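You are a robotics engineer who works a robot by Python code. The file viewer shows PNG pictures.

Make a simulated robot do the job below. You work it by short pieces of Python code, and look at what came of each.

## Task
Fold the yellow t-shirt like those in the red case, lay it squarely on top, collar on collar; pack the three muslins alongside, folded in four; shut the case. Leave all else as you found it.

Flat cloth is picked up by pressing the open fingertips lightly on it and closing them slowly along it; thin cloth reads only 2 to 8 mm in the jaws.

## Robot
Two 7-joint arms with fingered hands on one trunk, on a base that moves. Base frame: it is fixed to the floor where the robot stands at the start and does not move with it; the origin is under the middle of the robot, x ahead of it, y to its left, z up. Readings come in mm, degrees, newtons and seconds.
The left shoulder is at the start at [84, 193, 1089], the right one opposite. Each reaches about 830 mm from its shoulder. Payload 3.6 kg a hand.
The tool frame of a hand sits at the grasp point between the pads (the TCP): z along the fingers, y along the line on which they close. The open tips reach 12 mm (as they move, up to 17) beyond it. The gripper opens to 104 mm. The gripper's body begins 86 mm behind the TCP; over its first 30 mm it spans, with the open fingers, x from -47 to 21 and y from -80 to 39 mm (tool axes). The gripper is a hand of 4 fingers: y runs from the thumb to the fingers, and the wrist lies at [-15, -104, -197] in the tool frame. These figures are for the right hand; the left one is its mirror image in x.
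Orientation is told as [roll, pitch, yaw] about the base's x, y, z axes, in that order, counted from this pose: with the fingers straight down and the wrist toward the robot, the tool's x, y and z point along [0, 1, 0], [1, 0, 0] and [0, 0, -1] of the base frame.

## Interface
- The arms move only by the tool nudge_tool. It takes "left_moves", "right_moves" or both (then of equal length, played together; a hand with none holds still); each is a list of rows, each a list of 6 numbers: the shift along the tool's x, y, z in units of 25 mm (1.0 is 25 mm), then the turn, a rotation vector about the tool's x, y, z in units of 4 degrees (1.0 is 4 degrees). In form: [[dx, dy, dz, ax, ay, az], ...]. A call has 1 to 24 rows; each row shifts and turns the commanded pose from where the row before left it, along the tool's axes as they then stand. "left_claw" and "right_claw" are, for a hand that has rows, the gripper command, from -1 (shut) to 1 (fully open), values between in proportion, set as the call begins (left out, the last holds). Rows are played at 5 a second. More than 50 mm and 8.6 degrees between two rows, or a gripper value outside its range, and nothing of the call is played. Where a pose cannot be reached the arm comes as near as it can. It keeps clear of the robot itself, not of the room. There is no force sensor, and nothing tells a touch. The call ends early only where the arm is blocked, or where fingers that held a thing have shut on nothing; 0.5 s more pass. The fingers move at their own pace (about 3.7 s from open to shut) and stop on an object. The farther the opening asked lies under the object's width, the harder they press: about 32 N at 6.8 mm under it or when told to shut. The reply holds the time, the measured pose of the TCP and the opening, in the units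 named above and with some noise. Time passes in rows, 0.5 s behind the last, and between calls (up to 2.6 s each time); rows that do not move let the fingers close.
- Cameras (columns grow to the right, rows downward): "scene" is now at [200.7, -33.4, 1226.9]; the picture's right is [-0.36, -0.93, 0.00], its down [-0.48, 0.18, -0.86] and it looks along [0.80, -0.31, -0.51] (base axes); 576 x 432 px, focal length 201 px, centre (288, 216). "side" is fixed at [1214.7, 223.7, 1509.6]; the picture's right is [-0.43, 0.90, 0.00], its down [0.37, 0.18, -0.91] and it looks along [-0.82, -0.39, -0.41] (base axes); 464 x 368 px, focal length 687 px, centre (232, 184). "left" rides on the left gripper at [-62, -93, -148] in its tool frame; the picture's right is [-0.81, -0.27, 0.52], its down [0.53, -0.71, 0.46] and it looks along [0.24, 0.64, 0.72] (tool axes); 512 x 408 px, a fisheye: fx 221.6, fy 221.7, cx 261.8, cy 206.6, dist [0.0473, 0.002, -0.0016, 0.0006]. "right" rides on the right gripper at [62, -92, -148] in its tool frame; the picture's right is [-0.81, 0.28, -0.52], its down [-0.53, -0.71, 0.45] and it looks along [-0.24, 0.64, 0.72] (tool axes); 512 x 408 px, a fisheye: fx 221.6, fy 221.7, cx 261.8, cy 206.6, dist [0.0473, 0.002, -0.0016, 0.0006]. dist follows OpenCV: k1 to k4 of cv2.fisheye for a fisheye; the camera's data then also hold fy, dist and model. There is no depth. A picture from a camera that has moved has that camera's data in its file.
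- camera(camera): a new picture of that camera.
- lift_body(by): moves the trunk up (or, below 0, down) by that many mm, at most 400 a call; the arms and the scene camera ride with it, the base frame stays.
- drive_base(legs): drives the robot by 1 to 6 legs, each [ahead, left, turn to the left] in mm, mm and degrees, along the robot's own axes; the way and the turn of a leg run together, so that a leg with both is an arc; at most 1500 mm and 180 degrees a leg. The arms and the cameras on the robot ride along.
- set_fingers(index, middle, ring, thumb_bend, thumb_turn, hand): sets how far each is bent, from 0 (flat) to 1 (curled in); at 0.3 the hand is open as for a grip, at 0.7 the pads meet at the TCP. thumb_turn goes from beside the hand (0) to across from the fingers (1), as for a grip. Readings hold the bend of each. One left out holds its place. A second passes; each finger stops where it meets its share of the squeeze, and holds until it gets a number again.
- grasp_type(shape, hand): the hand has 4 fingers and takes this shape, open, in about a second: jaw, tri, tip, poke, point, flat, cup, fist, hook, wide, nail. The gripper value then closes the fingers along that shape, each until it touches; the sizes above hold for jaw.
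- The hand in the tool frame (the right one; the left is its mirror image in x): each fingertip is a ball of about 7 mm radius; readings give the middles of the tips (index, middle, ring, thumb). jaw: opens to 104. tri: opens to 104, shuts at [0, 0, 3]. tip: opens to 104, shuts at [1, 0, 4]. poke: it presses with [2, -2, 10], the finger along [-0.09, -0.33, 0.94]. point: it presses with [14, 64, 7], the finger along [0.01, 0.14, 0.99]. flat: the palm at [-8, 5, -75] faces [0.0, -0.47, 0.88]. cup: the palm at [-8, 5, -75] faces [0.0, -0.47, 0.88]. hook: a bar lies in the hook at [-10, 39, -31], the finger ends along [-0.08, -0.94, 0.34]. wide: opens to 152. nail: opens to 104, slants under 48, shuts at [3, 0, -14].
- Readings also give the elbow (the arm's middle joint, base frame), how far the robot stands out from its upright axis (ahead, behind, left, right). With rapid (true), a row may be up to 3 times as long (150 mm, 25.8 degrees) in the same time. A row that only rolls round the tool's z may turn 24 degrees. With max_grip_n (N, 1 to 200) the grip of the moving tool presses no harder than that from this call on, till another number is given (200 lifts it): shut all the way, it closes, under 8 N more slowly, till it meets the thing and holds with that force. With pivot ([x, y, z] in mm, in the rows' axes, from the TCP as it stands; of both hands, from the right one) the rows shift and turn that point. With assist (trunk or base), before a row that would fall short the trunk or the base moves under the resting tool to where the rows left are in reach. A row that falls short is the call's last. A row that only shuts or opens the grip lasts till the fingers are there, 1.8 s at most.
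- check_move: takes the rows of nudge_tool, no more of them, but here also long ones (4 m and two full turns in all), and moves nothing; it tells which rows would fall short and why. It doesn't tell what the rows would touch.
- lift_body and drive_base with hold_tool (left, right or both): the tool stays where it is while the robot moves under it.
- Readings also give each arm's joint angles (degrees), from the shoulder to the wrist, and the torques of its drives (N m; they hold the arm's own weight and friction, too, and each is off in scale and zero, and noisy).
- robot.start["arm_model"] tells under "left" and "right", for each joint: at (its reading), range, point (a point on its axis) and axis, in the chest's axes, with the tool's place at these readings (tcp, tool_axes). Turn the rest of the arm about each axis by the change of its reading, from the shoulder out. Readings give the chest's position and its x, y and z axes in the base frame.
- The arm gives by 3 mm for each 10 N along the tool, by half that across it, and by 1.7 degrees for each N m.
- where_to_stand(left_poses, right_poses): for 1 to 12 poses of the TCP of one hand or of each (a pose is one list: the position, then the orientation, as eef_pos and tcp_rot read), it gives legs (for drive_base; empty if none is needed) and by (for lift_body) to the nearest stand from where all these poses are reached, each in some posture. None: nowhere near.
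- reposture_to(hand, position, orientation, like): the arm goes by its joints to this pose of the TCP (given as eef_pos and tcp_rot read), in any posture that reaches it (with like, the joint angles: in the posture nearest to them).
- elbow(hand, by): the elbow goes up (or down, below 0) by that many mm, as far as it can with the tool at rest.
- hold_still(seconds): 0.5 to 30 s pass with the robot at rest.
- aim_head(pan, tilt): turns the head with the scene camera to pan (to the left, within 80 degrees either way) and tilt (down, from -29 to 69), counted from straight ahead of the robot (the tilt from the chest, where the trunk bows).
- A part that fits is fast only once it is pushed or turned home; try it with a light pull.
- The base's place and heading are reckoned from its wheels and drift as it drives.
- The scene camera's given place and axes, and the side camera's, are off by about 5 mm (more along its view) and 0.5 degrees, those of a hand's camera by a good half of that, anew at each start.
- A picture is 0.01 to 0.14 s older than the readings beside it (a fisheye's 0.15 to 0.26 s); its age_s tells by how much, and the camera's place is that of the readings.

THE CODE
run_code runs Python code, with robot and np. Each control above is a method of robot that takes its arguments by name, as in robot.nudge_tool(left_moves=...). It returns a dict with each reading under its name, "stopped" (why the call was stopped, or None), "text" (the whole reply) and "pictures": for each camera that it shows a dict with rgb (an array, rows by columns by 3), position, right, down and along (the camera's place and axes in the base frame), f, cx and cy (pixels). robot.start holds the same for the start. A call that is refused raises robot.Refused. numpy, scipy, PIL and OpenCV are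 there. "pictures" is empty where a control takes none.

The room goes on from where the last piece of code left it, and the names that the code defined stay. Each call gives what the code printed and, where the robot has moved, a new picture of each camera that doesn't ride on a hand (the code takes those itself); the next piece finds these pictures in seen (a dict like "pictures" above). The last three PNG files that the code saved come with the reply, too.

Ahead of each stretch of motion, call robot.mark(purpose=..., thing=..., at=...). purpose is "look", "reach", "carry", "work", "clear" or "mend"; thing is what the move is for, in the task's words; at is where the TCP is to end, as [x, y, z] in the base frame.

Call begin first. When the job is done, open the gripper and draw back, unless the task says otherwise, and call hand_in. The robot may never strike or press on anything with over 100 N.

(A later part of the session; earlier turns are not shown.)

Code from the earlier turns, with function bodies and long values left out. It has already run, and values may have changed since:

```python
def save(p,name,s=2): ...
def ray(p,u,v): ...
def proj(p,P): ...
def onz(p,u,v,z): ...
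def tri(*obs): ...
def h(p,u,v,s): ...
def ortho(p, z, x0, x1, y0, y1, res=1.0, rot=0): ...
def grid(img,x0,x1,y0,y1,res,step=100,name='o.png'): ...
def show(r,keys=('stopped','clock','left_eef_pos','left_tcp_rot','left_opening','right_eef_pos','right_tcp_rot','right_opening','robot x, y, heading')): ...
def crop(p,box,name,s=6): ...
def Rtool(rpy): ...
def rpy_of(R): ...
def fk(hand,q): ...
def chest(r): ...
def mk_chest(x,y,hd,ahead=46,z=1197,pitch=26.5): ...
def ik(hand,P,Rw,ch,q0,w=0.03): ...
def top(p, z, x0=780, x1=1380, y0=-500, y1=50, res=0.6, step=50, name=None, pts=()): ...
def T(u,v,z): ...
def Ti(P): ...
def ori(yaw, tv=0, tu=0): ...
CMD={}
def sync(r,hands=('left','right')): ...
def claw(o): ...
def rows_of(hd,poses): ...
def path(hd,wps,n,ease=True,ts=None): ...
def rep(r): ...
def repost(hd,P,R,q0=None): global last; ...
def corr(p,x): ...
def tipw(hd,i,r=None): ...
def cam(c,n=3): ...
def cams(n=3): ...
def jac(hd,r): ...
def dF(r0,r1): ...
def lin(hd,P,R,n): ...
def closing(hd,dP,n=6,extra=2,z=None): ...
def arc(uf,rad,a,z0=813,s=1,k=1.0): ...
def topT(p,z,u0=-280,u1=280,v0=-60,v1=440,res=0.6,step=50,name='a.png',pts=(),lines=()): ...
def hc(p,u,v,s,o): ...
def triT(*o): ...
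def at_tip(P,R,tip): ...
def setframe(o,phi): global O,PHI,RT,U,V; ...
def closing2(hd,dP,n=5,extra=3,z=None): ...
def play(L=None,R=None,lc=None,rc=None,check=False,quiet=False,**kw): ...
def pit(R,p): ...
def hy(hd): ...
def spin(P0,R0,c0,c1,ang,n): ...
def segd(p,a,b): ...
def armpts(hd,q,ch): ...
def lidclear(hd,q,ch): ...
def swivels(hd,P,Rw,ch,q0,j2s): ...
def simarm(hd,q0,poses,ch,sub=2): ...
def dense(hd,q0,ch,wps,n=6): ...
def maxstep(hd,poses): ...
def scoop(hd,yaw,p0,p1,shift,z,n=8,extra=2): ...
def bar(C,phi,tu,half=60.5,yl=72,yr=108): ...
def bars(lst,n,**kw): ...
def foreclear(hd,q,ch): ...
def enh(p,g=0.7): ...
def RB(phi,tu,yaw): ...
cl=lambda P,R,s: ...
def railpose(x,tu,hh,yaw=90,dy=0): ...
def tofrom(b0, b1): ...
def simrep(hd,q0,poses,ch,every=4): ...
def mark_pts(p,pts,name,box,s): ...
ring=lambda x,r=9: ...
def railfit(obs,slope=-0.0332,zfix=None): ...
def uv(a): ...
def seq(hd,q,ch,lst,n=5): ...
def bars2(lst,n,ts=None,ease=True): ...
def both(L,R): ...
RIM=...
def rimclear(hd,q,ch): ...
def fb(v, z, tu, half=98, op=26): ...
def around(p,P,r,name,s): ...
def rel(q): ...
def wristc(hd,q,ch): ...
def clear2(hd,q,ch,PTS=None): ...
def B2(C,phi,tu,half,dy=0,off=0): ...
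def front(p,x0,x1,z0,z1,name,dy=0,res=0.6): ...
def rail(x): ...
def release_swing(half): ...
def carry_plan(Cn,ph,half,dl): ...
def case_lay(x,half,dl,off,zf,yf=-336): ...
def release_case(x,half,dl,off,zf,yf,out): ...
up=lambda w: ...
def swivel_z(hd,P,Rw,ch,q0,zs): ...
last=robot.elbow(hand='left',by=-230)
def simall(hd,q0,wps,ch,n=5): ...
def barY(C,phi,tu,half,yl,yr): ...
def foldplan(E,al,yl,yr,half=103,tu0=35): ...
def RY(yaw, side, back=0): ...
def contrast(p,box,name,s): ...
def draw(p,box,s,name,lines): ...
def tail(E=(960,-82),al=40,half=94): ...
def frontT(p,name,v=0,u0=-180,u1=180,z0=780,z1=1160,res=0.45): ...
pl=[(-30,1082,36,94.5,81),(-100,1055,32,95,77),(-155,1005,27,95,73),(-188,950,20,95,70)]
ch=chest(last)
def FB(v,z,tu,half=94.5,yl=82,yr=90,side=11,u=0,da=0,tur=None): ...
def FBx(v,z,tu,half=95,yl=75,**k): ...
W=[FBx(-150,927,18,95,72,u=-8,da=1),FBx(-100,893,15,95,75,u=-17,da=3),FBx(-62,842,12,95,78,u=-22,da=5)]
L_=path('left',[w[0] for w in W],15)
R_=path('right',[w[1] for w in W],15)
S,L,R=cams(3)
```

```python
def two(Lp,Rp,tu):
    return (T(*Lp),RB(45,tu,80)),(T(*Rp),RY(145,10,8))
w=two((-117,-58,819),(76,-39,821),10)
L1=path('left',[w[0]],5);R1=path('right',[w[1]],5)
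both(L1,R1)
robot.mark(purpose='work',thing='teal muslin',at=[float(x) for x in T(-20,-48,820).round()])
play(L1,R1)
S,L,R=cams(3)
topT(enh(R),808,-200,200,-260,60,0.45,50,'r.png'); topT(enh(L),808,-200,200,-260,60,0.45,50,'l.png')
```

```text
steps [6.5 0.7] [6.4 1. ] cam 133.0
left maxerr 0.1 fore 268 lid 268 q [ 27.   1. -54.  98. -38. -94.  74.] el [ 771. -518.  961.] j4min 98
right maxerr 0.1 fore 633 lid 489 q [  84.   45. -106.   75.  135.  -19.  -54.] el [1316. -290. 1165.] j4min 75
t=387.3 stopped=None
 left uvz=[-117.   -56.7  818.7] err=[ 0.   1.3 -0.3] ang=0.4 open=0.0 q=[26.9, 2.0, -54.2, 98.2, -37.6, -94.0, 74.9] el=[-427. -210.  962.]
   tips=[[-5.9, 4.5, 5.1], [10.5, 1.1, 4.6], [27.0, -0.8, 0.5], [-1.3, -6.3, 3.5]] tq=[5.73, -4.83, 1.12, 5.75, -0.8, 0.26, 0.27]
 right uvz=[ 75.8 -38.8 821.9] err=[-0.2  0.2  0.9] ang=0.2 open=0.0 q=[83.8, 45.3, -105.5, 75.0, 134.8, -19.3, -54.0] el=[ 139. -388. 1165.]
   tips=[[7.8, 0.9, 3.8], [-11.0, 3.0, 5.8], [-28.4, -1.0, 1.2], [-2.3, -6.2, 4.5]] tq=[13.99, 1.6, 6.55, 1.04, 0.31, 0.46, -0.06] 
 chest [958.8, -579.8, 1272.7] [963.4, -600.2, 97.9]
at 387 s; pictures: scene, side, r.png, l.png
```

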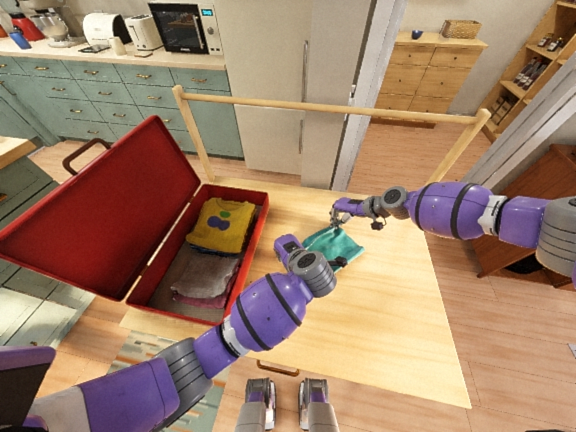

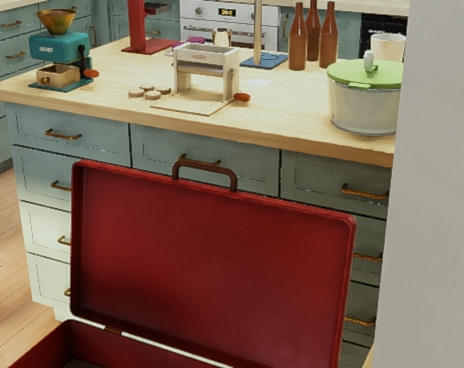

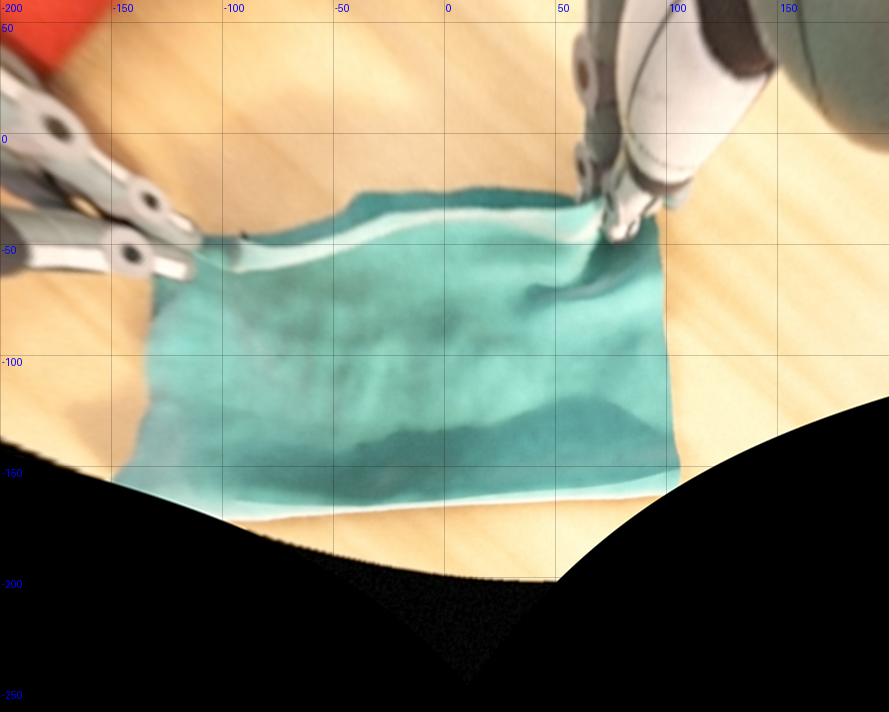

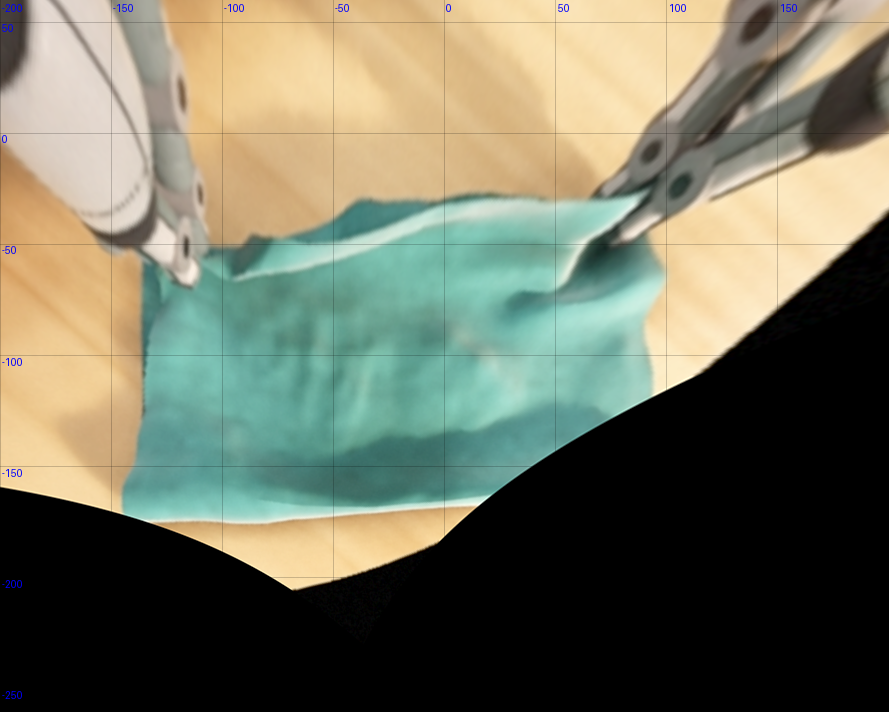

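```python
Cn0=T(-21,-168,0); 
l0,r0=CMD['left'],CMD['right']
e=np.r_[uv(133)[:2],0]
La=path('left',[(l0[0]+e*14+[0,0,-2],l0[1]),(l0[0]+e*36+[0,0,-1],l0[1])],7,ease=False)
Ra=path('right',[(r0[0]+e*14+[0,0,-3],r0[1]),(r0[0]+e*32+[0,0,-3],r0[1])],7,ease=False)
La=[l0]+La;Ra=[r0]+Ra
setframe(Cn0[:2],43); print(Cn0)
sv=dict(CMD); CMD['left']=La[-1];CMD['right']=Ra[-1]
Lb=path('left',[(La[-1][0]+[0,0,35],ori(78,0,10)),(T(-70,125,880),ori(40,0,10)),(T(-25,105,878),ori(2,0,5))],16)
Rb=path('right',[(Ra[-1][0]+[0,0,35],RY(135,8,8)),(T(90,70,878),ori(64,0,7)),(T(55,10,878),ori(36,0,4))],16)
CMD.update(sv); L_=La+Lb;R_=Ra+Rb
ql,qr=both(L_,R_)
print([ (q.round(),round(e_,1)) for q,e_ in simarm('right',last['right_joint angles'],R_,ch)][::3])
play(L_,R_,check=True)
```

```text
[1051.9 -224.2    0. ]
steps [22.3  6.4] [21.1  5.2] cam 67.0
left maxerr 0.0 fore 154 lid 154 q [ 50.  18. -58. 104.  28. -69.   8.] el [ 669. -420. 1021.] j4min 96
right maxerr 80.5 fore 607 lid 462 q [ 110.   52. -147.  134.  164.   70.  -42.] el [1353. -298. 1254.] j4min 67
[(array([  84.,   45., -106.,   75.,  135.,  -19.,  -54.]), np.float64(0.0)), (array([  83.,   43., -105.,   72.,  135.,  -20.,  -55.]), np.float64(0.1)), (array([  83.,   40., -104.,   68.,  136.,  -21.,  -55.]), np.float64(0.1)), (array([  93.,   41., -117.,   77.,  132.,  -11.,  -40.]), np.float64(0.1)), (array([ 113.,   35., -147.,   91.,  155.,   12.,  -37.]), np.float64(0.0)), (array([ 112.,   46., -147.,  108.,  164.,   32.,  -48.]), np.float64(14.6)), (array([ 107.,   52., -147.,  120.,  164.,   53.,  -46.]), np.float64(27.3)), (array([ 111.,   53., -147.,  137.,  164.,   62.,  -44.]), np.float64(76.0))]
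every row is in reach
left fingertips at the last pose, as now bent (base frame): [[969.0, -164.0, 872.0], [955.0, -155.0, 875.0], [942.0, -146.0, 880.0], [958.0, -169.0, 874.0]]
right fingertips at the last pose, as now bent (base frame): [[1077.0, -176.0, 875.0], [1096.0, -178.0, 872.0], [1112.0, -185.0, 876.0], [1086.0, -185.0, 874.0]]
at 387 s; pictures: scene, side
```

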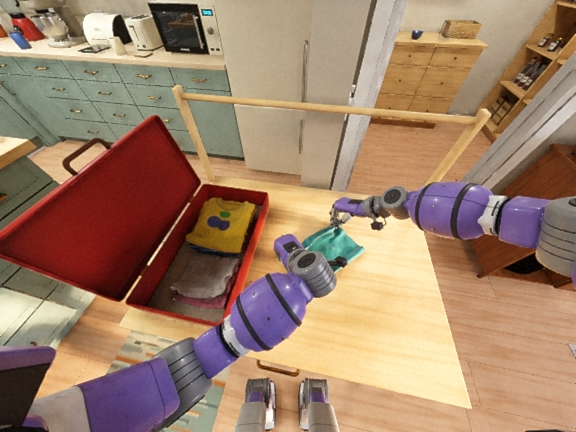

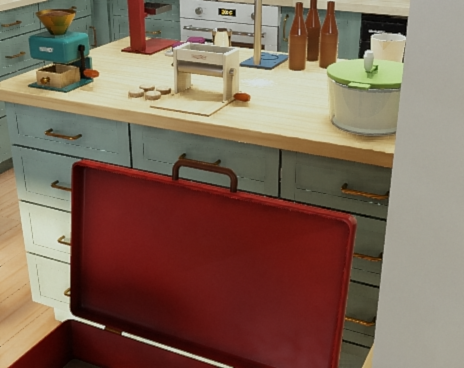

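```python
ch=chest(last)
for z,q in zip([1140,1115,1090],swivel_z('right',*CMD['right'],ch,last['right_joint angles'],[1140,1115,1090])):
    print(z,q.round(),armpts('right',q,ch)[1].round())
    sm=simarm('right',q,R_,ch); print([ (list(map(int,q.round())),round(float(e_),1)) for q,e_ in sm][8::3], sm[-1][0].round(), armpts('right',sm[-1][0],ch)[1].round())
CMD['left']=La[-1];CMD['right']=Ra[-1]
Rb2=path('right',[(Ra[-1][0]+[0,0,35],RY(135,0,4)),(T(90,70,878),RY(107,-6,0)),(T(55,10,878),ori(36,0,4))],16)
CMD.update(sv)
sm=simarm('right',last['right_joint angles'],Ra+Rb2,ch); print([ (list(map(int,q.round())),round(float(e_),1)) for q,e_ in sm][8::2], sm[-1][0].round(), armpts('right',sm[-1][0],ch)[1].round())
```

```text
1140 [ 75.  46. -91.  75. 117. -25. -44.] [1321. -306. 1140.]
[([79, 42, -94, 72, 114, -23, -37], 0.0), ([90, 46, -109, 86, 67, -14, 25], 0.0), ([75, 55, -88, 105, 31, -36, 57], 0.1), ([66, 59, -83, 118, 16, -56, 77], 0.0), ([62, 58, -81, 125, 12, -72, 90], 0.0), ([60, 56, -80, 128, 11, -83, 98], 0.0)] [ 60.  56. -80. 128.  11. -83.  98.] [1366. -361. 1124.]
1115 [ 66.  45. -76.  75. 104. -31. -39.] [1321. -322. 1115.]
[([70, 41, -78, 72, 100, -30, -32], 0.0), ([76, 47, -87, 86, 68, -24, 13], 0.0), ([66, 55, -77, 105, 33, -39, 50], 0.1), ([57, 58, -72, 118, 17, -58, 71], 0.0), ([53, 57, -70, 125, 11, -73, 84], 0.0), ([51, 54, -70, 128, 9, -84, 92], 0.0)] [ 51.  54. -70. 128.   9. -84.  92.] [1364. -380. 1102.]
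1090 [ 58.  43. -61.  75.  94. -38. -37.] [1315. -337. 1090.]
[([62, 39, -63, 72, 90, -37, -31], 0.0), ([63, 45, -67, 86, 65, -33, 4], 0.0), ([54, 52, -61, 105, 35, -44, 40], 0.0), ([44, 54, -56, 118, 17, -60, 62], 0.0), ([39, 52, -54, 125, 10, -75, 75], 0.0), ([37, 50, -54, 128, 6, -86, 82], 0.0)] [ 37.  50. -54. 128.   6. -86.  82.] [1354. -412. 1066.]
[([88, 40, -111, 72, 133, -16, -47], 0.1), ([108, 33, -140, 82, 130, 2, -24], 0.0), ([108, 35, -140, 86, 160, 8, -52], 15.0), ([107, 44, -140, 97, 160, 21, -54], 30.6), ([103, 52, -140, 111, 160, 41, -57], 43.4), ([105, 53, -147, 119, 160, 53, -48], 44.5), ([122, 38, -147, 130, 160, 74, -30], 181.2), ([122, 38, -147, 134, 160, 79, -30], 191.0)] [ 122.   38. -147.  134.  160.   83.  -30.] [1290. -258. 1309.]
at 387 s; pictures: none, as the robot has not moved
```

```python
robot.mark(purpose='clear',thing='teal muslin',at=[float(x) for x in R_[-1][0].round()])
last=robot.elbow(hand='right',by=-52); rep(last)
both(L_,R_)
play(L_,R_,lc=28,rc=28)
S,L,R=cams(3)
topT(enh(R),808,-180,180,-60,220,0.4,50,'r.png'); topT(enh(L),808,-180,180,-60,220,0.4,50,'l.png')
topT(S,806,-180,180,-60,220,0.4,50,'s.png')
```

```text
t=388.6 stopped=None
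 left uvz=[-90.1 116.  818.5] err=[ 0.   1.1 -0.5] ang=0.4 open=0.0 q=[26.9, 2.0, -54.2, 98.2, -37.5, -93.9, 74.9] el=[-407.  -21.  962.]
   tips=[[-5.9, 4.5, 5.1], [10.5, 1.1, 4.6], [27.0, -0.8, 0.5], [-1.3, -6.3, 3.5]] tq=[6.08, -5.32, 0.83, 6.26, -0.91, 0.14, 0.22]
 right uvz=[103.6 124.  821.7] err=[0.  0.3 0.7] ang=0.3 open=0.0 q=[68.3, 45.6, -79.4, 74.7, 107.4, -29.4, -39.8] el=[ 134. -251. 1122.]
   tips=[[7.8, 0.9, 3.8], [-11.0, 3.0, 5.8], [-28.4, -1.0, 1.2], [-2.3, -6.2, 4.5]] tq=[13.08, 2.33, 6.69, 2.47, 0.59, 0.6, -0.13] 
 chest [958.9, -580.0, 1273.0] [963.4, -600.2, 97.9]
steps [22.3  6.4] [21.1  5.2] cam 67.0
left maxerr 0.0 fore 154 lid 154 q [ 50.  18. -58. 104.  28. -69.   8.] el [ 669. -420. 1021.] j4min 96
right maxerr 0.1 fore 586 lid 462 q [ 54.  55. -74. 128.  10. -84.  94.] el [1365. -373. 1110.] j4min 67
t=394.5 stopped=None
 left uvz=[-25.2 105.4 878.2] err=[-0.2  0.4  0.2] ang=0.2 open=28.1 q=[50.1, 17.8, -57.6, 104.2, 27.9, -69.3, 8.2] el=[-414.  117. 1020.]
   tips=[[-5.3, 20.9, 4.6], [10.6, 20.5, 4.4], [27.3, 21.6, -0.8], [0.2, -21.3, 2.3]] tq=[10.28, -2.46, 4.78, 5.24, -0.39, 0.75, 0.3]
 right uvz=[ 55.2  10.4 879.2] err=[0.2 0.4 1.2] ang=0.3 open=30.0 q=[51.7, 54.6, -70.9, 128.4, 9.7, -84.0, 93.0] el=[ 124. -326. 1105.]
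   tips=[[6.0, 20.8, 3.6], [-10.6, 21.4, 3.5], [-27.6, 20.6, 0.9], [0.1, -21.9, 2.8]] tq=[8.02, 3.26, 5.81, 4.75, -0.82, 0.27, -0.11] 
 chest [958.9, -579.9, 1272.6] [963.4, -600.2, 97.9]
at 395 s; pictures: scene, side, r.png, l.png, s.png
```

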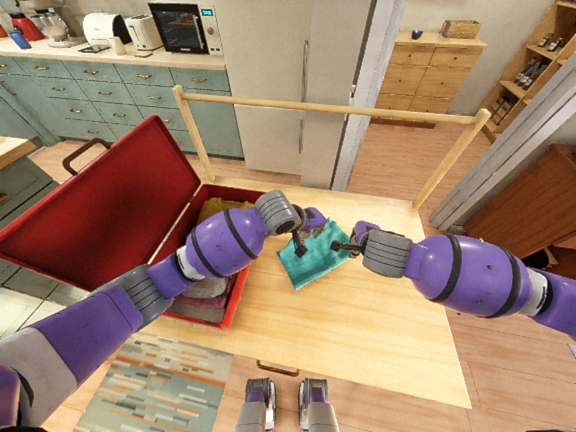

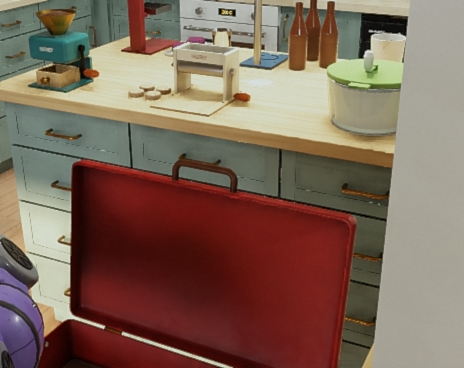

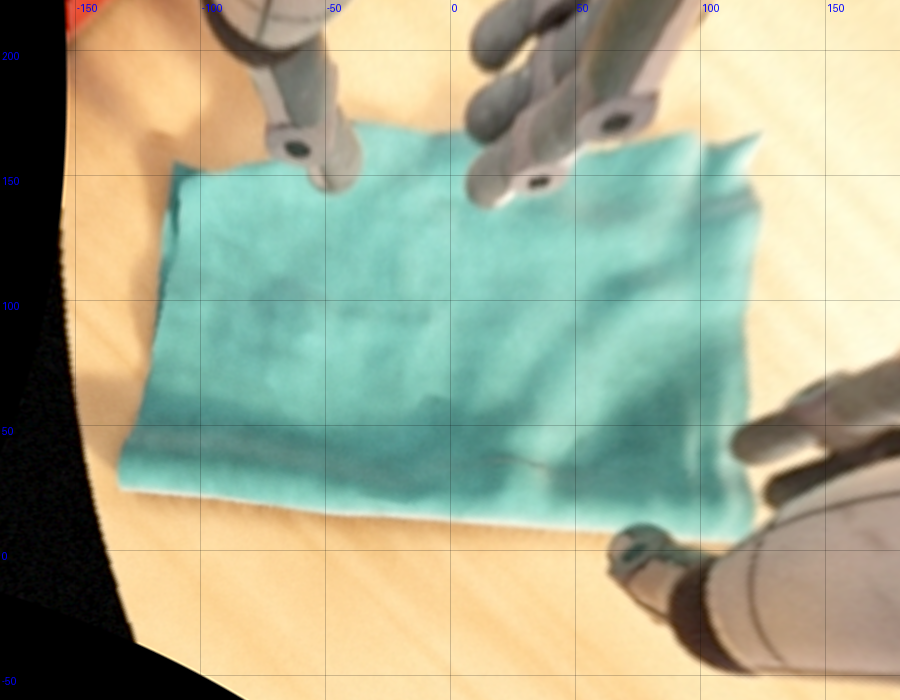

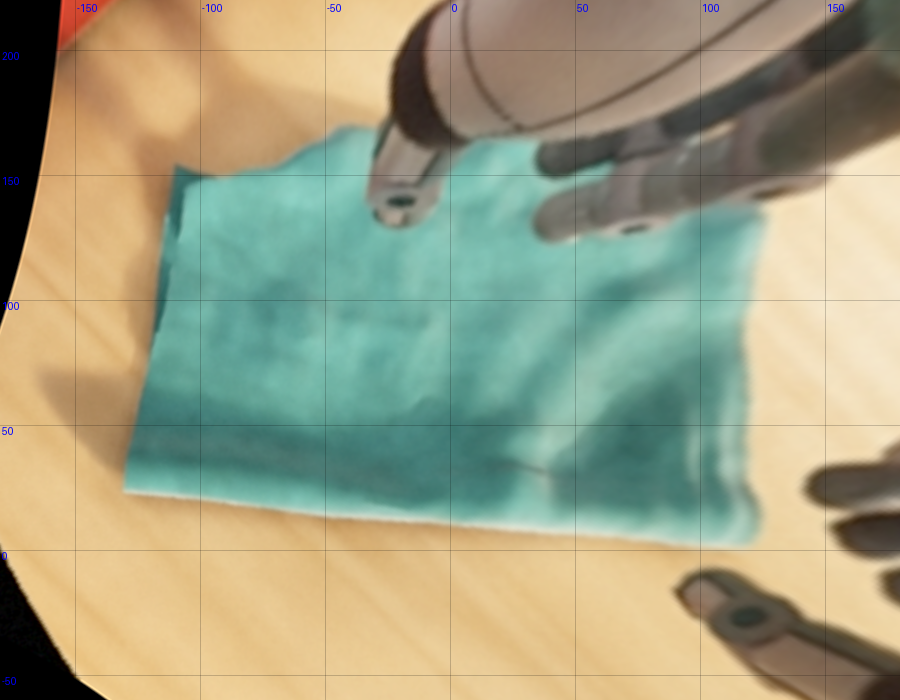

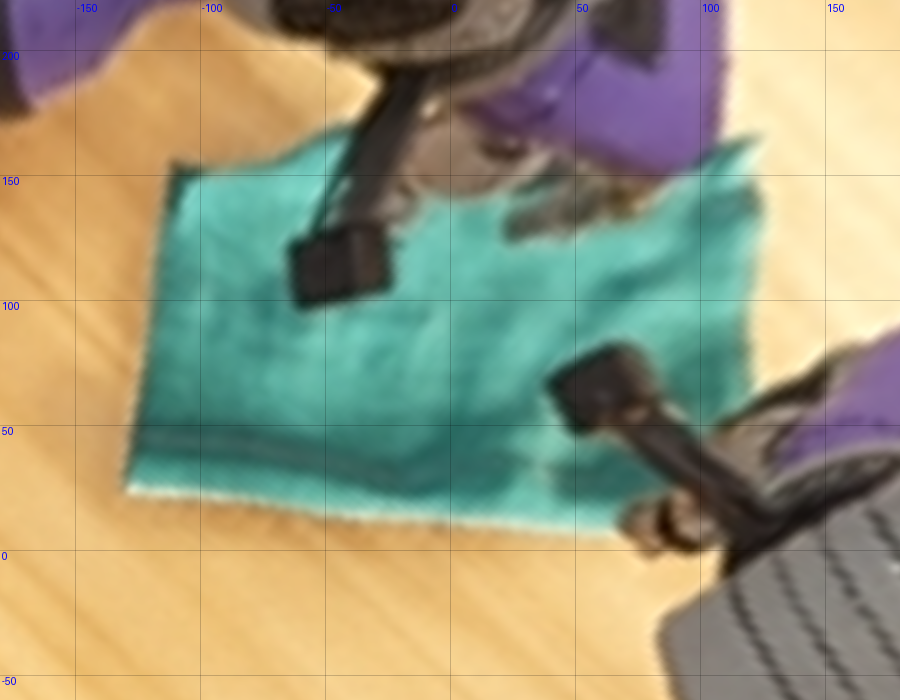

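```python
Cn1=T(-3,12,0); setframe(Cn1[:2],39); print(Cn1)
topT(enh(R),808,-180,180,-60,220,0.4,50,'r.png')
half,dl=47.5,23
vL,vR=116,21
gL=(T(0,vL,811),ori(-dl)); gR=(T(0,vR,811),ori(dl))
Cn=T(0,(vL+vR)/2,811); ph=39-90
print(Cn,[np.abs(a-b).max().round(2) for a,b in zip(B2(Cn,ph,0,half,dl)[0],gL)])
La=path('left',[(gL[0]+[0,0,28],gL[1]),gL],11);Ra=path('right',[(gR[0]+[0,0,28],gR[1]),gR],11)
ql,qr=both(La,Ra)
sv=dict(CMD);CMD['left']=gL;CMD['right']=gR
plan=carry_plan(Cn,ph,half,dl)[:3]+[([890,-148,1003],-10,23,half+1,dl,2),([785,-155,1003],-4,23,half+1,dl,7),([708,-162,992],-3,20,half+1,dl,11),([692,-168,980],-3,20,half+1,dl,12)]
lay=[([692,-205,958],-3,18,half+1,dl,12),([692,-255,922],-3,15,half+1,dl,12),([692,-300,886],-3,11,half+1,dl,12),([692,-325,868],-3,8,half+1,dl,12),([692,-338,848],-3,6,half+1,dl,12)]
W=[B2(*a) for a in plan+lay]
print('cam',[round(np.linalg.norm(cl(*a,-1)-cl(*b,1))) for a,b in W])
CMD.update(sv)
simall('left',ql,[w[0] for w in W],ch); simall('right',qr,[w[1] for w in W],ch)
```

```text
[1041.5 -217.5    0. ]
[ 998.4 -164.2  811. ] [np.float64(0.0), np.float64(0.0)]
steps [13.8  3.9] [11.4  2.5] cam 39.0
left maxerr 0.0 fore 156 lid 156 q [ 59.  11. -60.  70.  65. -58. -43.] el [ 698. -376. 1046.] j4min 70
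right maxerr 0.1 fore 479 lid 476 q [  48.   34.  -74.  113.    3. -100.  105.] el [1274. -366. 1034.] j4min 113
cam [54, 54, 54, 56, 56, 57, 57, 57, 57, 57, 57, 57]
   l 0 err 0.1 [ 61.  13. -60.  77.  65. -62. -37.] el [ 686. -370. 1056.] lid 182
   l 1 err 0.0 [ 59.  21. -55.  94.  60. -60. -25.] el [ 646. -389. 1056.] lid 141
   l 2 err 0.0 [ 51.  30. -47. 113.  44. -57.  -4.] el [ 605. -434. 1046.] lid 102
   l 3 err 0.0 [ 41.  36. -37. 127.  26. -62.  14.] el [ 580. -484. 1037.] lid 99
   l 4 err 0.0 [ 31.  50. -24. 129.  30. -55.  20.] el [ 528. -545. 1067.] lid 105
   l 5 err 0.0 [ 24.  60. -17. 124.  40. -46.  20.] el [ 495. -579. 1109.] lid 80
   l 6 err 0.0 [ 20.  62. -14. 123.  40. -42.  20.] el [ 491. -592. 1116.] lid 74
   l 7 err 0.0 [  8.  65.  -9. 127.  36. -39.  24.] el [ 486. -622. 1128.] lid 76
   l 8 err 0.0 [ -9.  66.  -1. 130.  31. -35.  26.] el [ 489. -659. 1138.] lid 88
   l 9 err 0.2 [-21.  64.   3. 130.  28. -32.  26.] el [ 496. -688. 1142.] lid 96
   l 10 err 0.0 [-26.  64.   4. 130.  27. -32.  25.] el [ 498. -699. 1147.] lid 102
   l 11 err 0.0 [-26.  63.   1. 128.  26. -31.  24.] el [ 501. -702. 1142.] lid 104
   r 0 err 0.1 [  50.   34.  -72.  119.    6. -107.  104.] el [1277. -356. 1043.] lid 
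   r 1 err 0.0 [  73.   35.  -91.  127.   16. -114.  111.] el [1271. -290. 1113.] lid 
   r 2 err 0.0 [  82.   34.  -96.  132.   11. -111.   99.] el [1261. -267. 1148.] lid 
   r 3 err 0.0 [ 89.  32. -98. 131.   9. -99.  88.] el [1247. -251. 1175.] lid 
   r 4 err 0.0 [ 91.  16. -97. 119.  13. -93.  82.] el [1165. -234. 1176.] lid 
   r 5 err 0.0 [ 90.   4. -96. 105.  17. -87.  78.] el [1100. -238. 1173.] lid 
   r 6 err 0.0 [ 89.   2. -97. 101.  16. -86.  78.] el [1085. -243. 1167.] lid 
   r 7 err 0.1 [ 86.   0. -99. 104.  15. -89.  81.] el [1078. -251. 1150.] lid 
   r 8 err 0.2 [  81.   -2. -103.  106.   12.  -92.   85.] el [1068. -267. 1123.] lid 
   r 9 err 0.2 [  75.   -4. -106.  105.   10.  -93.   89.] el [1061. -284. 1097.] lid 
   r 10 err 0.0 [  72.   -5. -107.  105.   10.  -93.   90.] el [1058. -295. 1084.] lid 
   r 11 err 0.0 [  70.   -5. -109.  103.    9.  -91.   92.] el [1059. -303. 1074.] lid
at 395 s; pictures: r.png
```

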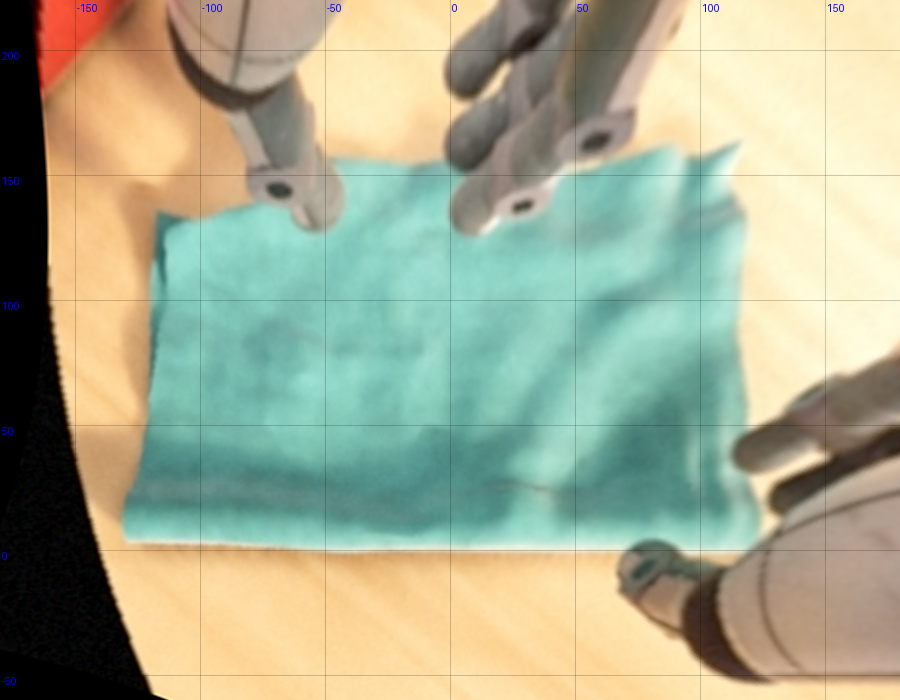

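```python
vL,vR=120,24; half=48
gL=(T(-1,vL,811),ori(-dl)); gR=(T(-1,vR,811),ori(dl))
Cn=T(-1,(vL+vR)/2,811)
La=path('left',[(T(-6,vL+2,852),ori(-dl+2)),(gL[0]+[0,0,24],gL[1]),gL],13,ts=[.42,.72,1])
Ra=path('right',[(T(30,12,858),ori(33,0,2)),(gR[0]+[0,0,24],gR[1]),gR],13,ts=[.35,.74,1])
plan=carry_plan(Cn,ph,half,dl)[:3]+[([890,-148,1003],-10,23,half+1,dl,2),([785,-155,1003],-4,23,half+1,dl,7),([708,-162,992],-3,20,half+1,dl,11),([692,-168,980],-3,20,half+1,dl,12)]
W=[B2(*a) for a in plan+lay]
both(La,Ra)
for z,q in zip([1005,995],swivel_z('left',*CMD['left'],ch,last['left_joint angles'],[1005,995])):
    print(z,q.round())
    q2=simarm('left',q,La,ch)[-1][0]
    simall('left',q2,[w[0] for w in W],ch)
    print('rim',min(clear2('left',q_,ch,RIM)[1] for q_,_ in simarm('left',q,La,ch)))
```

```text
steps [9.6 5.9] [12.   2.5] cam 55.0
left maxerr 0.1 fore 155 lid 155 q [ 60.  12. -61.  69.  66. -57. -43.] el [ 697. -375. 1048.] j4min 69
right maxerr 0.2 fore 477 lid 474 q [  48.   33.  -74.  112.    3. -100.  105.] el [1271. -365. 1034.] j4min 112
1005 [ 46.  15. -52. 104.  26. -72.   3.]
   l 0 err 0.1 [ 58.  11. -53.  76.  61. -66. -40.] el [ 697. -378. 1045.] lid 190
   l 1 err 0.0 [ 55.  18. -48.  94.  58. -65. -28.] el [ 661. -398. 1041.] lid 152
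   l 2 err 0.0 [ 47.  26. -40. 112.  44. -61. -10.] el [ 623. -443. 1029.] lid 120
   l 3 err 0.0 [ 37.  31. -31. 127.  26. -65.   8.] el [ 603. -492. 1016.] lid 118
   l 4 err 0.0 [ 27.  42. -17. 129.  31. -59.  12.] el [ 554. -550. 1039.] lid 118
   l 5 err 0.0 [ 20.  51.  -8. 124.  42. -53.  10.] el [ 521. -582. 1071.] lid 89
   l 6 err 0.0 [ 16.  53.  -6. 123.  43. -49.   9.] el [ 518. -596. 1075.] lid 82
   l 7 err 0.1 [  6.  54.  -1. 127.  41. -47.  10.] el [ 517. -631. 1081.] lid 84
   l 8 err 0.0 [ -9.  54.   5. 130.  39. -42.  10.] el [ 523. -676. 1089.] lid 91
   l 9 err 0.2 [-19.  52.   8. 130.  38. -39.   8.] el [ 531. -709. 1098.] lid 100
   l 10 err 0.0 [-23.  52.   9. 130.  38. -39.   7.] el [ 534. -722. 1104.] lid 102
   l 11 err 0.0 [-24.  51.   7. 128.  37. -38.   6.] el [ 537. -727. 1103.] lid 104
rim 134
995 [ 42.  12. -47. 104.  24. -74.  -2.]
   l 0 err 0.1 [ 56.   9. -49.  76.  58. -69. -42.] el [ 707. -385. 1036.] lid 196
   l 1 err 0.0 [ 53.  16. -44.  94.  55. -68. -31.] el [ 675. -405. 1030.] lid 162
   l 2 err 0.0 [ 44.  22. -36. 112.  43. -64. -14.] el [ 641. -449. 1015.] lid 134
   l 3 err 0.0 [ 34.  26. -27. 127.  26. -67.   2.] el [ 625. -498. 1001.] lid 133
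   l 4 err 0.0 [ 25.  36. -12. 129.  32. -62.   5.] el [ 579. -552. 1018.] lid 128
   l 5 err 0.0 [ 19.  44.  -3. 124.  42. -58.   3.] el [ 547. -581. 1042.] lid 95
   l 6 err 0.0 [ 16.  45.  -0. 123.  44. -55.   1.] el [ 545. -595. 1044.] lid 88
   l 7 err 0.1 [  6.  45.   4. 127.  43. -53.   1.] el [ 546. -632. 1048.] lid 89
   l 8 err 0.0 [ -7.  45.   9. 130.  43. -49.  -1.] el [ 554. -682. 1055.] lid 96
   l 9 err 0.2 [-17.  43.  11. 130.  42. -45.  -3.] el [ 563. -718. 1066.] lid 101
   l 10 err 0.0 [-21.  43.  12. 130.  42. -45.  -4.] el [ 566. -733. 1073.] lid 102
   l 11 err 0.0 [-22.  42.  10. 128.  42. -44.  -5.] el [ 570. -738. 1073.] lid 104
rim 126
at 395 s; pictures: none, as the robot has not moved
```

```python
robot.mark(purpose='reach',thing='teal muslin',at=[float(x) for x in Cn.round()])
last=robot.elbow(hand='left',by=-20); print(last['left_elbow'])
play(La,Ra,lc=52,rc=50)
S,L,R=cams(3)
topT(enh(R),806,-180,180,-60,220,0.4,50,'r.png'); topT(enh(L),806,-180,180,-60,220,0.4,50,'l.png')
```

```text
[682.0, -432.0, 1008.0]
t=398.1 stopped=None
 left uvz=[ -0.2 119.8 812.4] err=[ 0.8 -0.2  1.4] ang=0.4 open=50.5 q=[56.9, 9.9, -54.9, 69.8, 62.1, -60.4, -45.0] el=[-364.   83. 1037.]
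   tips=[[-6.0, 32.4, 4.3], [11.8, 33.3, 3.7], [26.2, 33.8, -0.1], [0.4, -33.4, 3.3]] tq=[10.94, -1.58, 3.59, 4.47, 0.01, 0.34, 0.18]
 right uvz=[ -1.2  24.6 813.2] err=[-0.2  0.6  2.2] ang=0.2 open=48.8 q=[48.3, 33.0, -73.7, 112.7, 3.2, -100.9, 104.9] el=[  85. -258. 1033.]
   tips=[[6.2, 32.3, 3.8], [-10.3, 32.0, 3.7], [-27.9, 32.8, -0.6], [0.5, -32.6, 2.8]] tq=[7.48, -0.07, 3.97, 5.07, -0.44, 0.06, -0.07] 
 chest [958.8, -580.1, 1272.0] [963.4, -600.2, 97.9]
at 398 s; pictures: scene, side, r.png, l.png
```

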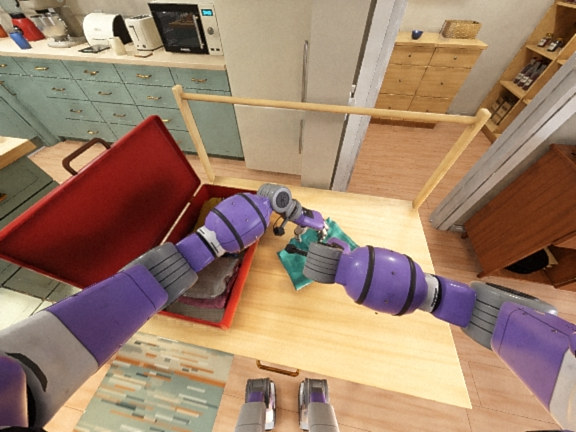

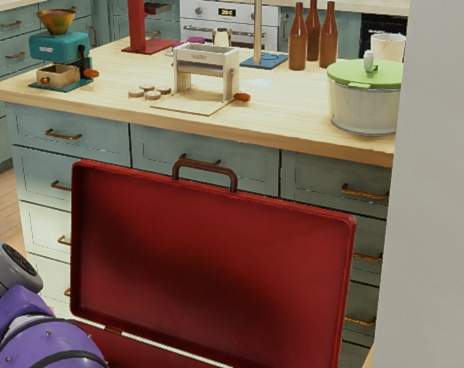

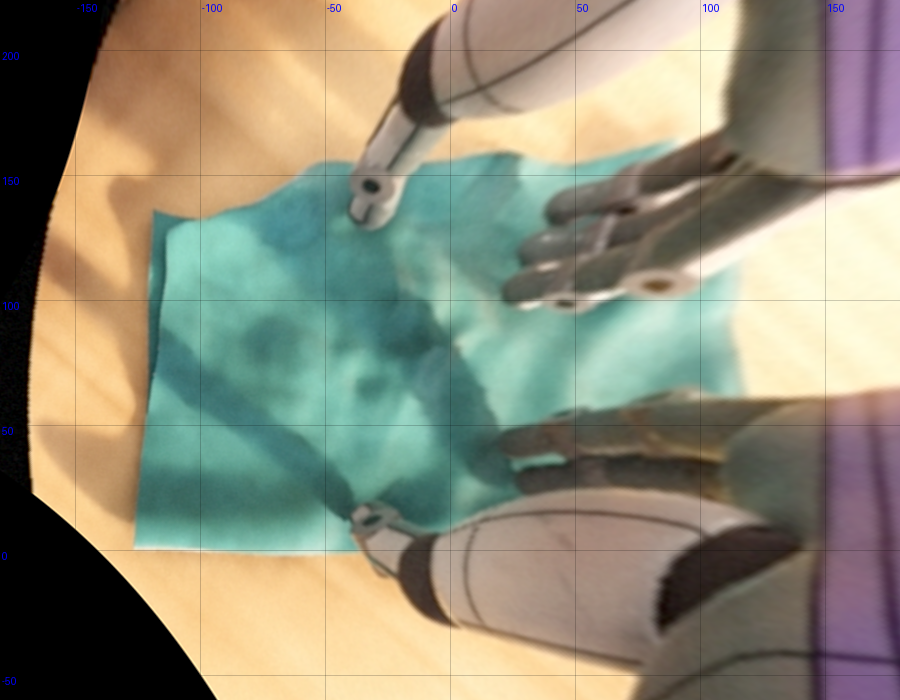

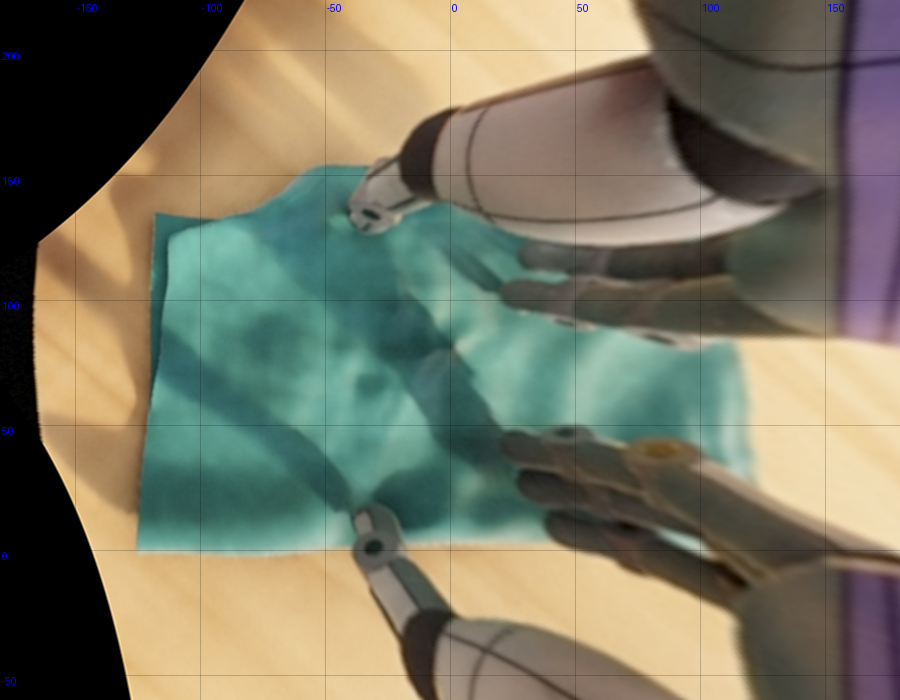

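```python
robot.mark(purpose='work',thing='teal muslin',at=[float(x) for x in (Cn+[0,0,60]).round()])
Lc=[(gL[0]+[0,0,-0.7],gL[1])]*11; Rc=[gR]*11
play(Lc,Rc,lc=0,rc=0,max_grip_n=14)
L=cam('left',2);R=cam('right',2)
topT(enh(R),806,-180,180,-60,220,0.4,50,'r0.png')
L_,R_=bars2([(Cn+[0,0,30],ph,0,half,dl),(Cn+[-2,1,62],ph+2,2,half,dl)],8)
play(L_,R_)
S,L,R=cams(3)
save(enh(R),'r.png',2); save(enh(L),'l.png',2)
```

```text
t=402.8 stopped=None
 left uvz=[  0.6 118.5 812.9] err=[ 1.6 -1.5  2.6] ang=0.4 open=0.0 q=[57.0, 9.8, -54.9, 69.8, 62.1, -60.5, -44.9] el=[-364.   83. 1037.]
   tips=[[-6.0, 8.3, 3.8], [11.7, 5.7, 4.4], [26.7, -0.3, 0.0], [-1.3, -7.9, 2.8]] tq=[11.95, -0.06, 3.55, 2.95, -0.78, 0.33, 0.07]
 right uvz=[ -0.8  25.4 815.1] err=[0.2 1.4 4.1] ang=0.4 open=0.0 q=[48.4, 33.1, -73.6, 113.0, 3.1, -100.9, 104.9] el=[  86. -258. 1034.]
   tips=[[6.8, 7.2, 5.4], [-11.9, 2.3, 3.8], [-27.4, -1.0, 0.8], [0.7, -8.6, 2.3]] tq=[5.05, 0.76, 2.17, 3.64, 1.03, -0.18, -0.25] 
 chest [958.9, -580.2, 1271.9] [963.4, -600.2, 97.9]
t=404.9 stopped=None
 left uvz=[ -3.5 120.5 872.8] err=[ 0.1 -1.5 -0.2] ang=0.4 open=0.0 q=[58.3, 13.8, -52.8, 82.0, 61.0, -65.7, -35.9] el=[-381.   98. 1045.]
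   tips=[[-6.0, 8.3, 3.8], [11.7, 5.7, 4.4], [26.7, -0.3, 0.0], [-1.3, -7.9, 2.8]] tq=[14.59, -0.65, 5.72, 4.41, -0.33, 0.72, 0.17]
 right uvz=[ -0.2  26.5 874.3] err=[0.1 0.4 1.3] ang=0.3 open=0.0 q=[52.6, 33.8, -71.7, 121.6, 6.4, -110.2, 101.1] el=[  98. -246. 1048.]
   tips=[[6.8, 7.2, 5.4], [-11.0, 3.0, 5.4], [-27.4, -1.0, 0.8], [1.5, -7.7, 2.6]] tq=[8.63, 0.84, 4.78, 5.46, -0.17, -0.34, -0.23] 
 chest [958.8, -579.5, 1272.2] [963.4, -600.2, 97.9]
at 405 s; pictures: scene, side, r0.png, r.png, l.png
```

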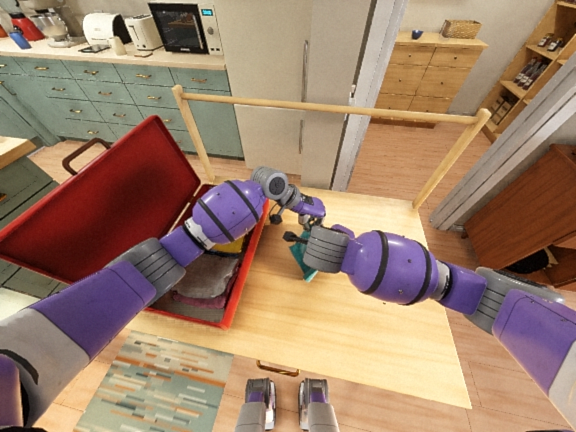

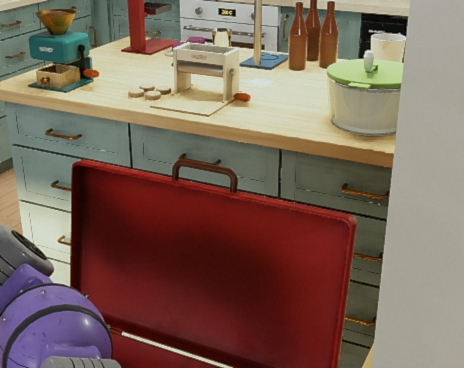

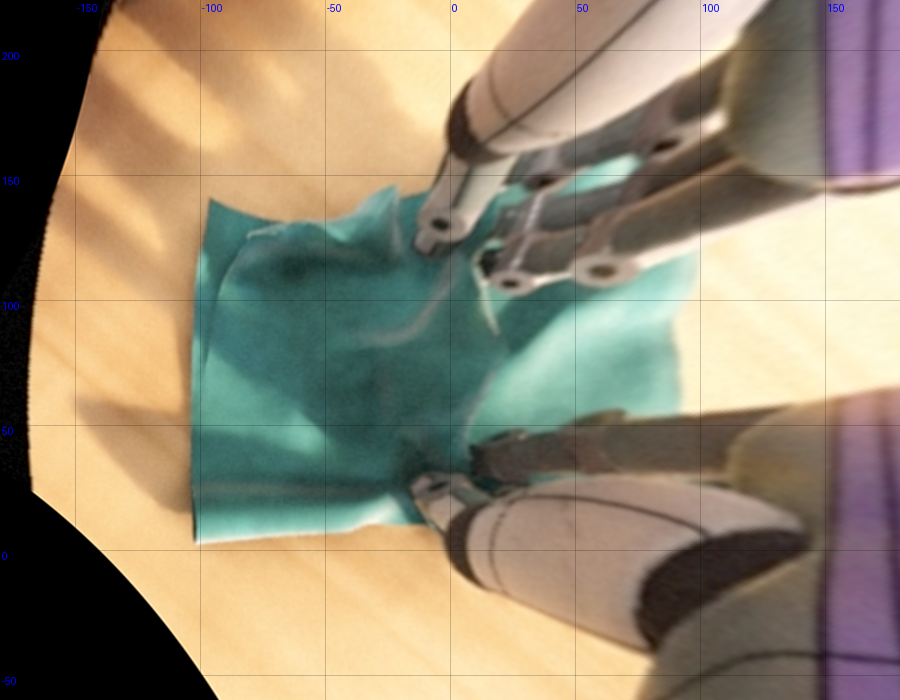

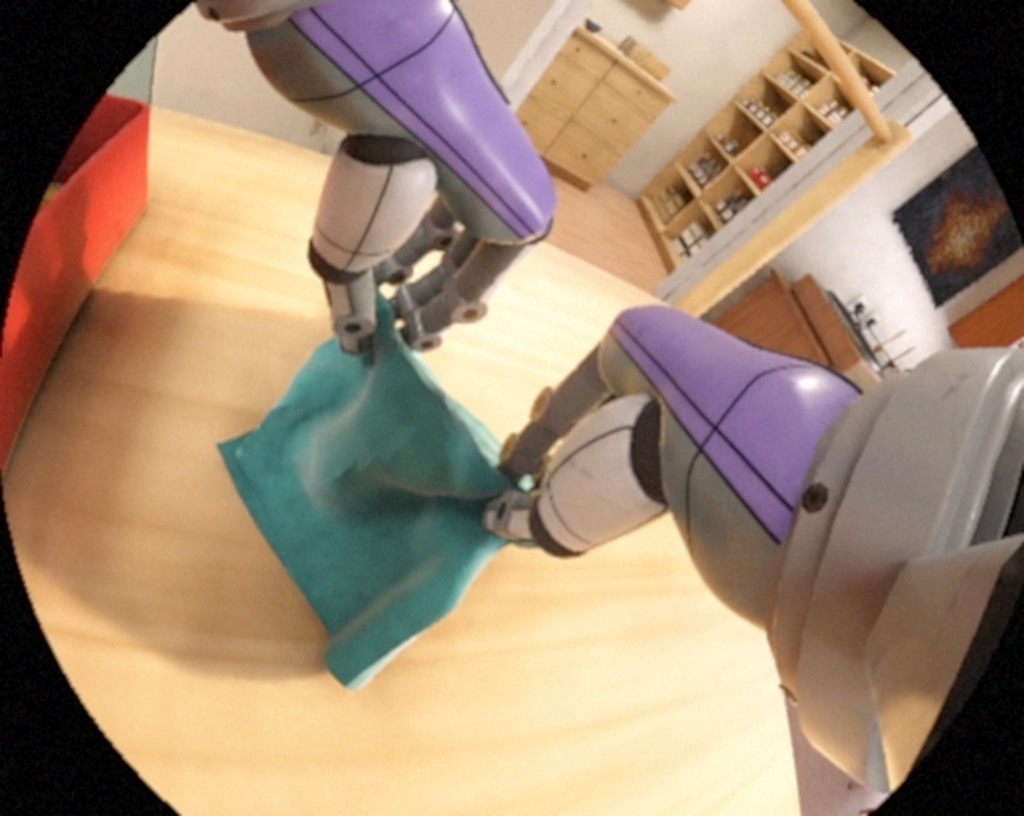

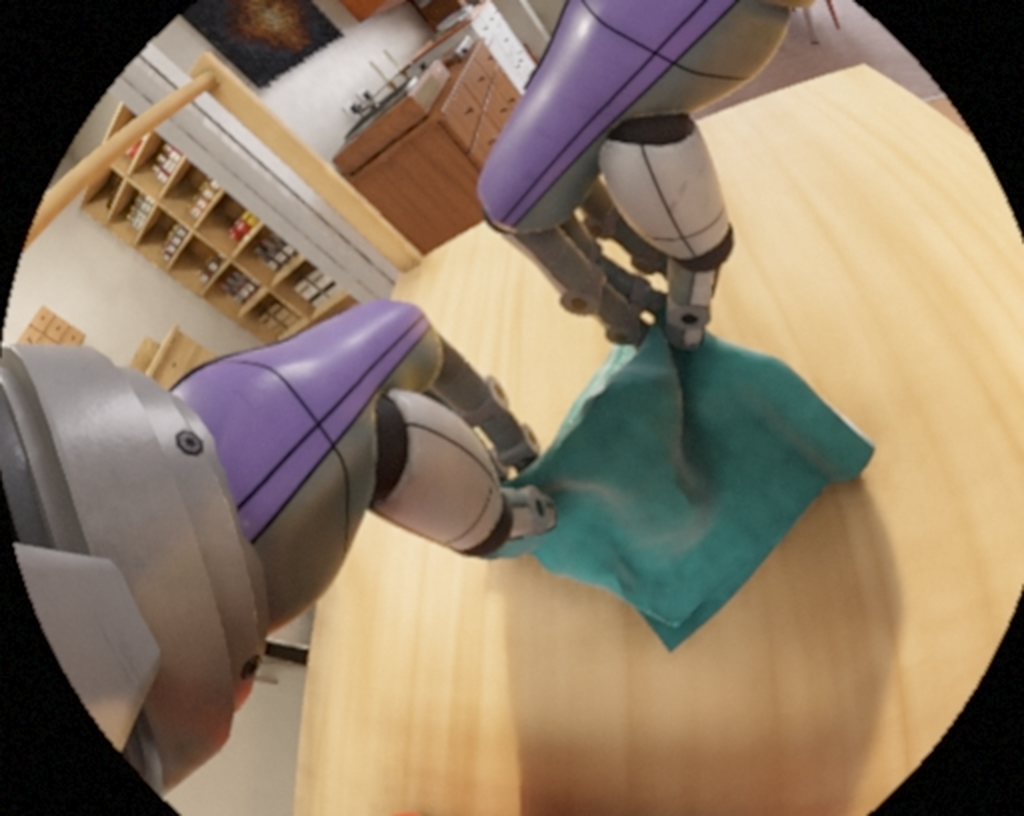

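```python
print(Ti(tri(h(R,218,445,2),h(L,672,652,2))[0]),Ti(tri(h(R,352,687,2),h(L,873,450,2))[0]))
plan=carry_plan(Cn,ph,half,dl)[1:3]
L_,R_=bars2(plan,11)
both(L_,R_)
robot.mark(purpose='carry',thing='teal muslin',at=[692,-338,848])
play(L_,R_)
S,L,R=cams(3)
save(enh(R),'r.png',2); save(enh(L),'l.png',2)
```

```text
[-73.9 133.6 804.9] [-90.6   6.5 811.4]
steps [12.9  3.8] [12.1  3.8] cam 54.0
left maxerr 0.2 fore 118 lid 118 q [ 48.  27. -41. 113.  44. -61.  -9.] el [ 620. -441. 1030.] j4min 84
right maxerr 0.1 fore 483 lid 465 q [  82.   34.  -95.  131.   11. -111.   98.] el [1259. -267. 1145.] j4min 123
t=407.5 stopped=None
 left uvz=[-46.  155.7 970.9] err=[ 0.1 -0.1 -0.1] ang=0.4 open=0.0 q=[47.3, 26.5, -40.6, 112.6, 43.8, -60.3, -9.5] el=[-469.   89. 1029.]
   tips=[[-6.0, 8.3, 3.8], [11.4, 4.9, 5.5], [26.7, -0.3, 0.0], [-1.3, -7.9, 2.8]] tq=[11.39, 1.26, 5.89, 4.46, -0.79, 0.9, 0.18]
 right uvz=[ -7.5  68.6 972.4] err=[-0.5  0.5  1.4] ang=0.3 open=0.0 q=[75.9, 33.5, -88.8, 131.0, 7.1, -112.4, 92.5] el=[ 132. -185. 1124.]
   tips=[[6.2, 8.3, 5.1], [-11.0, 3.0, 5.4], [-27.4, -1.0, 0.8], [2.3, -7.2, 2.4]] tq=[10.36, 0.04, 5.74, 3.24, -0.55, -0.47, -0.21] 
 chest [958.8, -579.7, 1272.3] [963.4, -600.2, 97.9]
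at 408 s; pictures: scene, side, r.png, l.png
```

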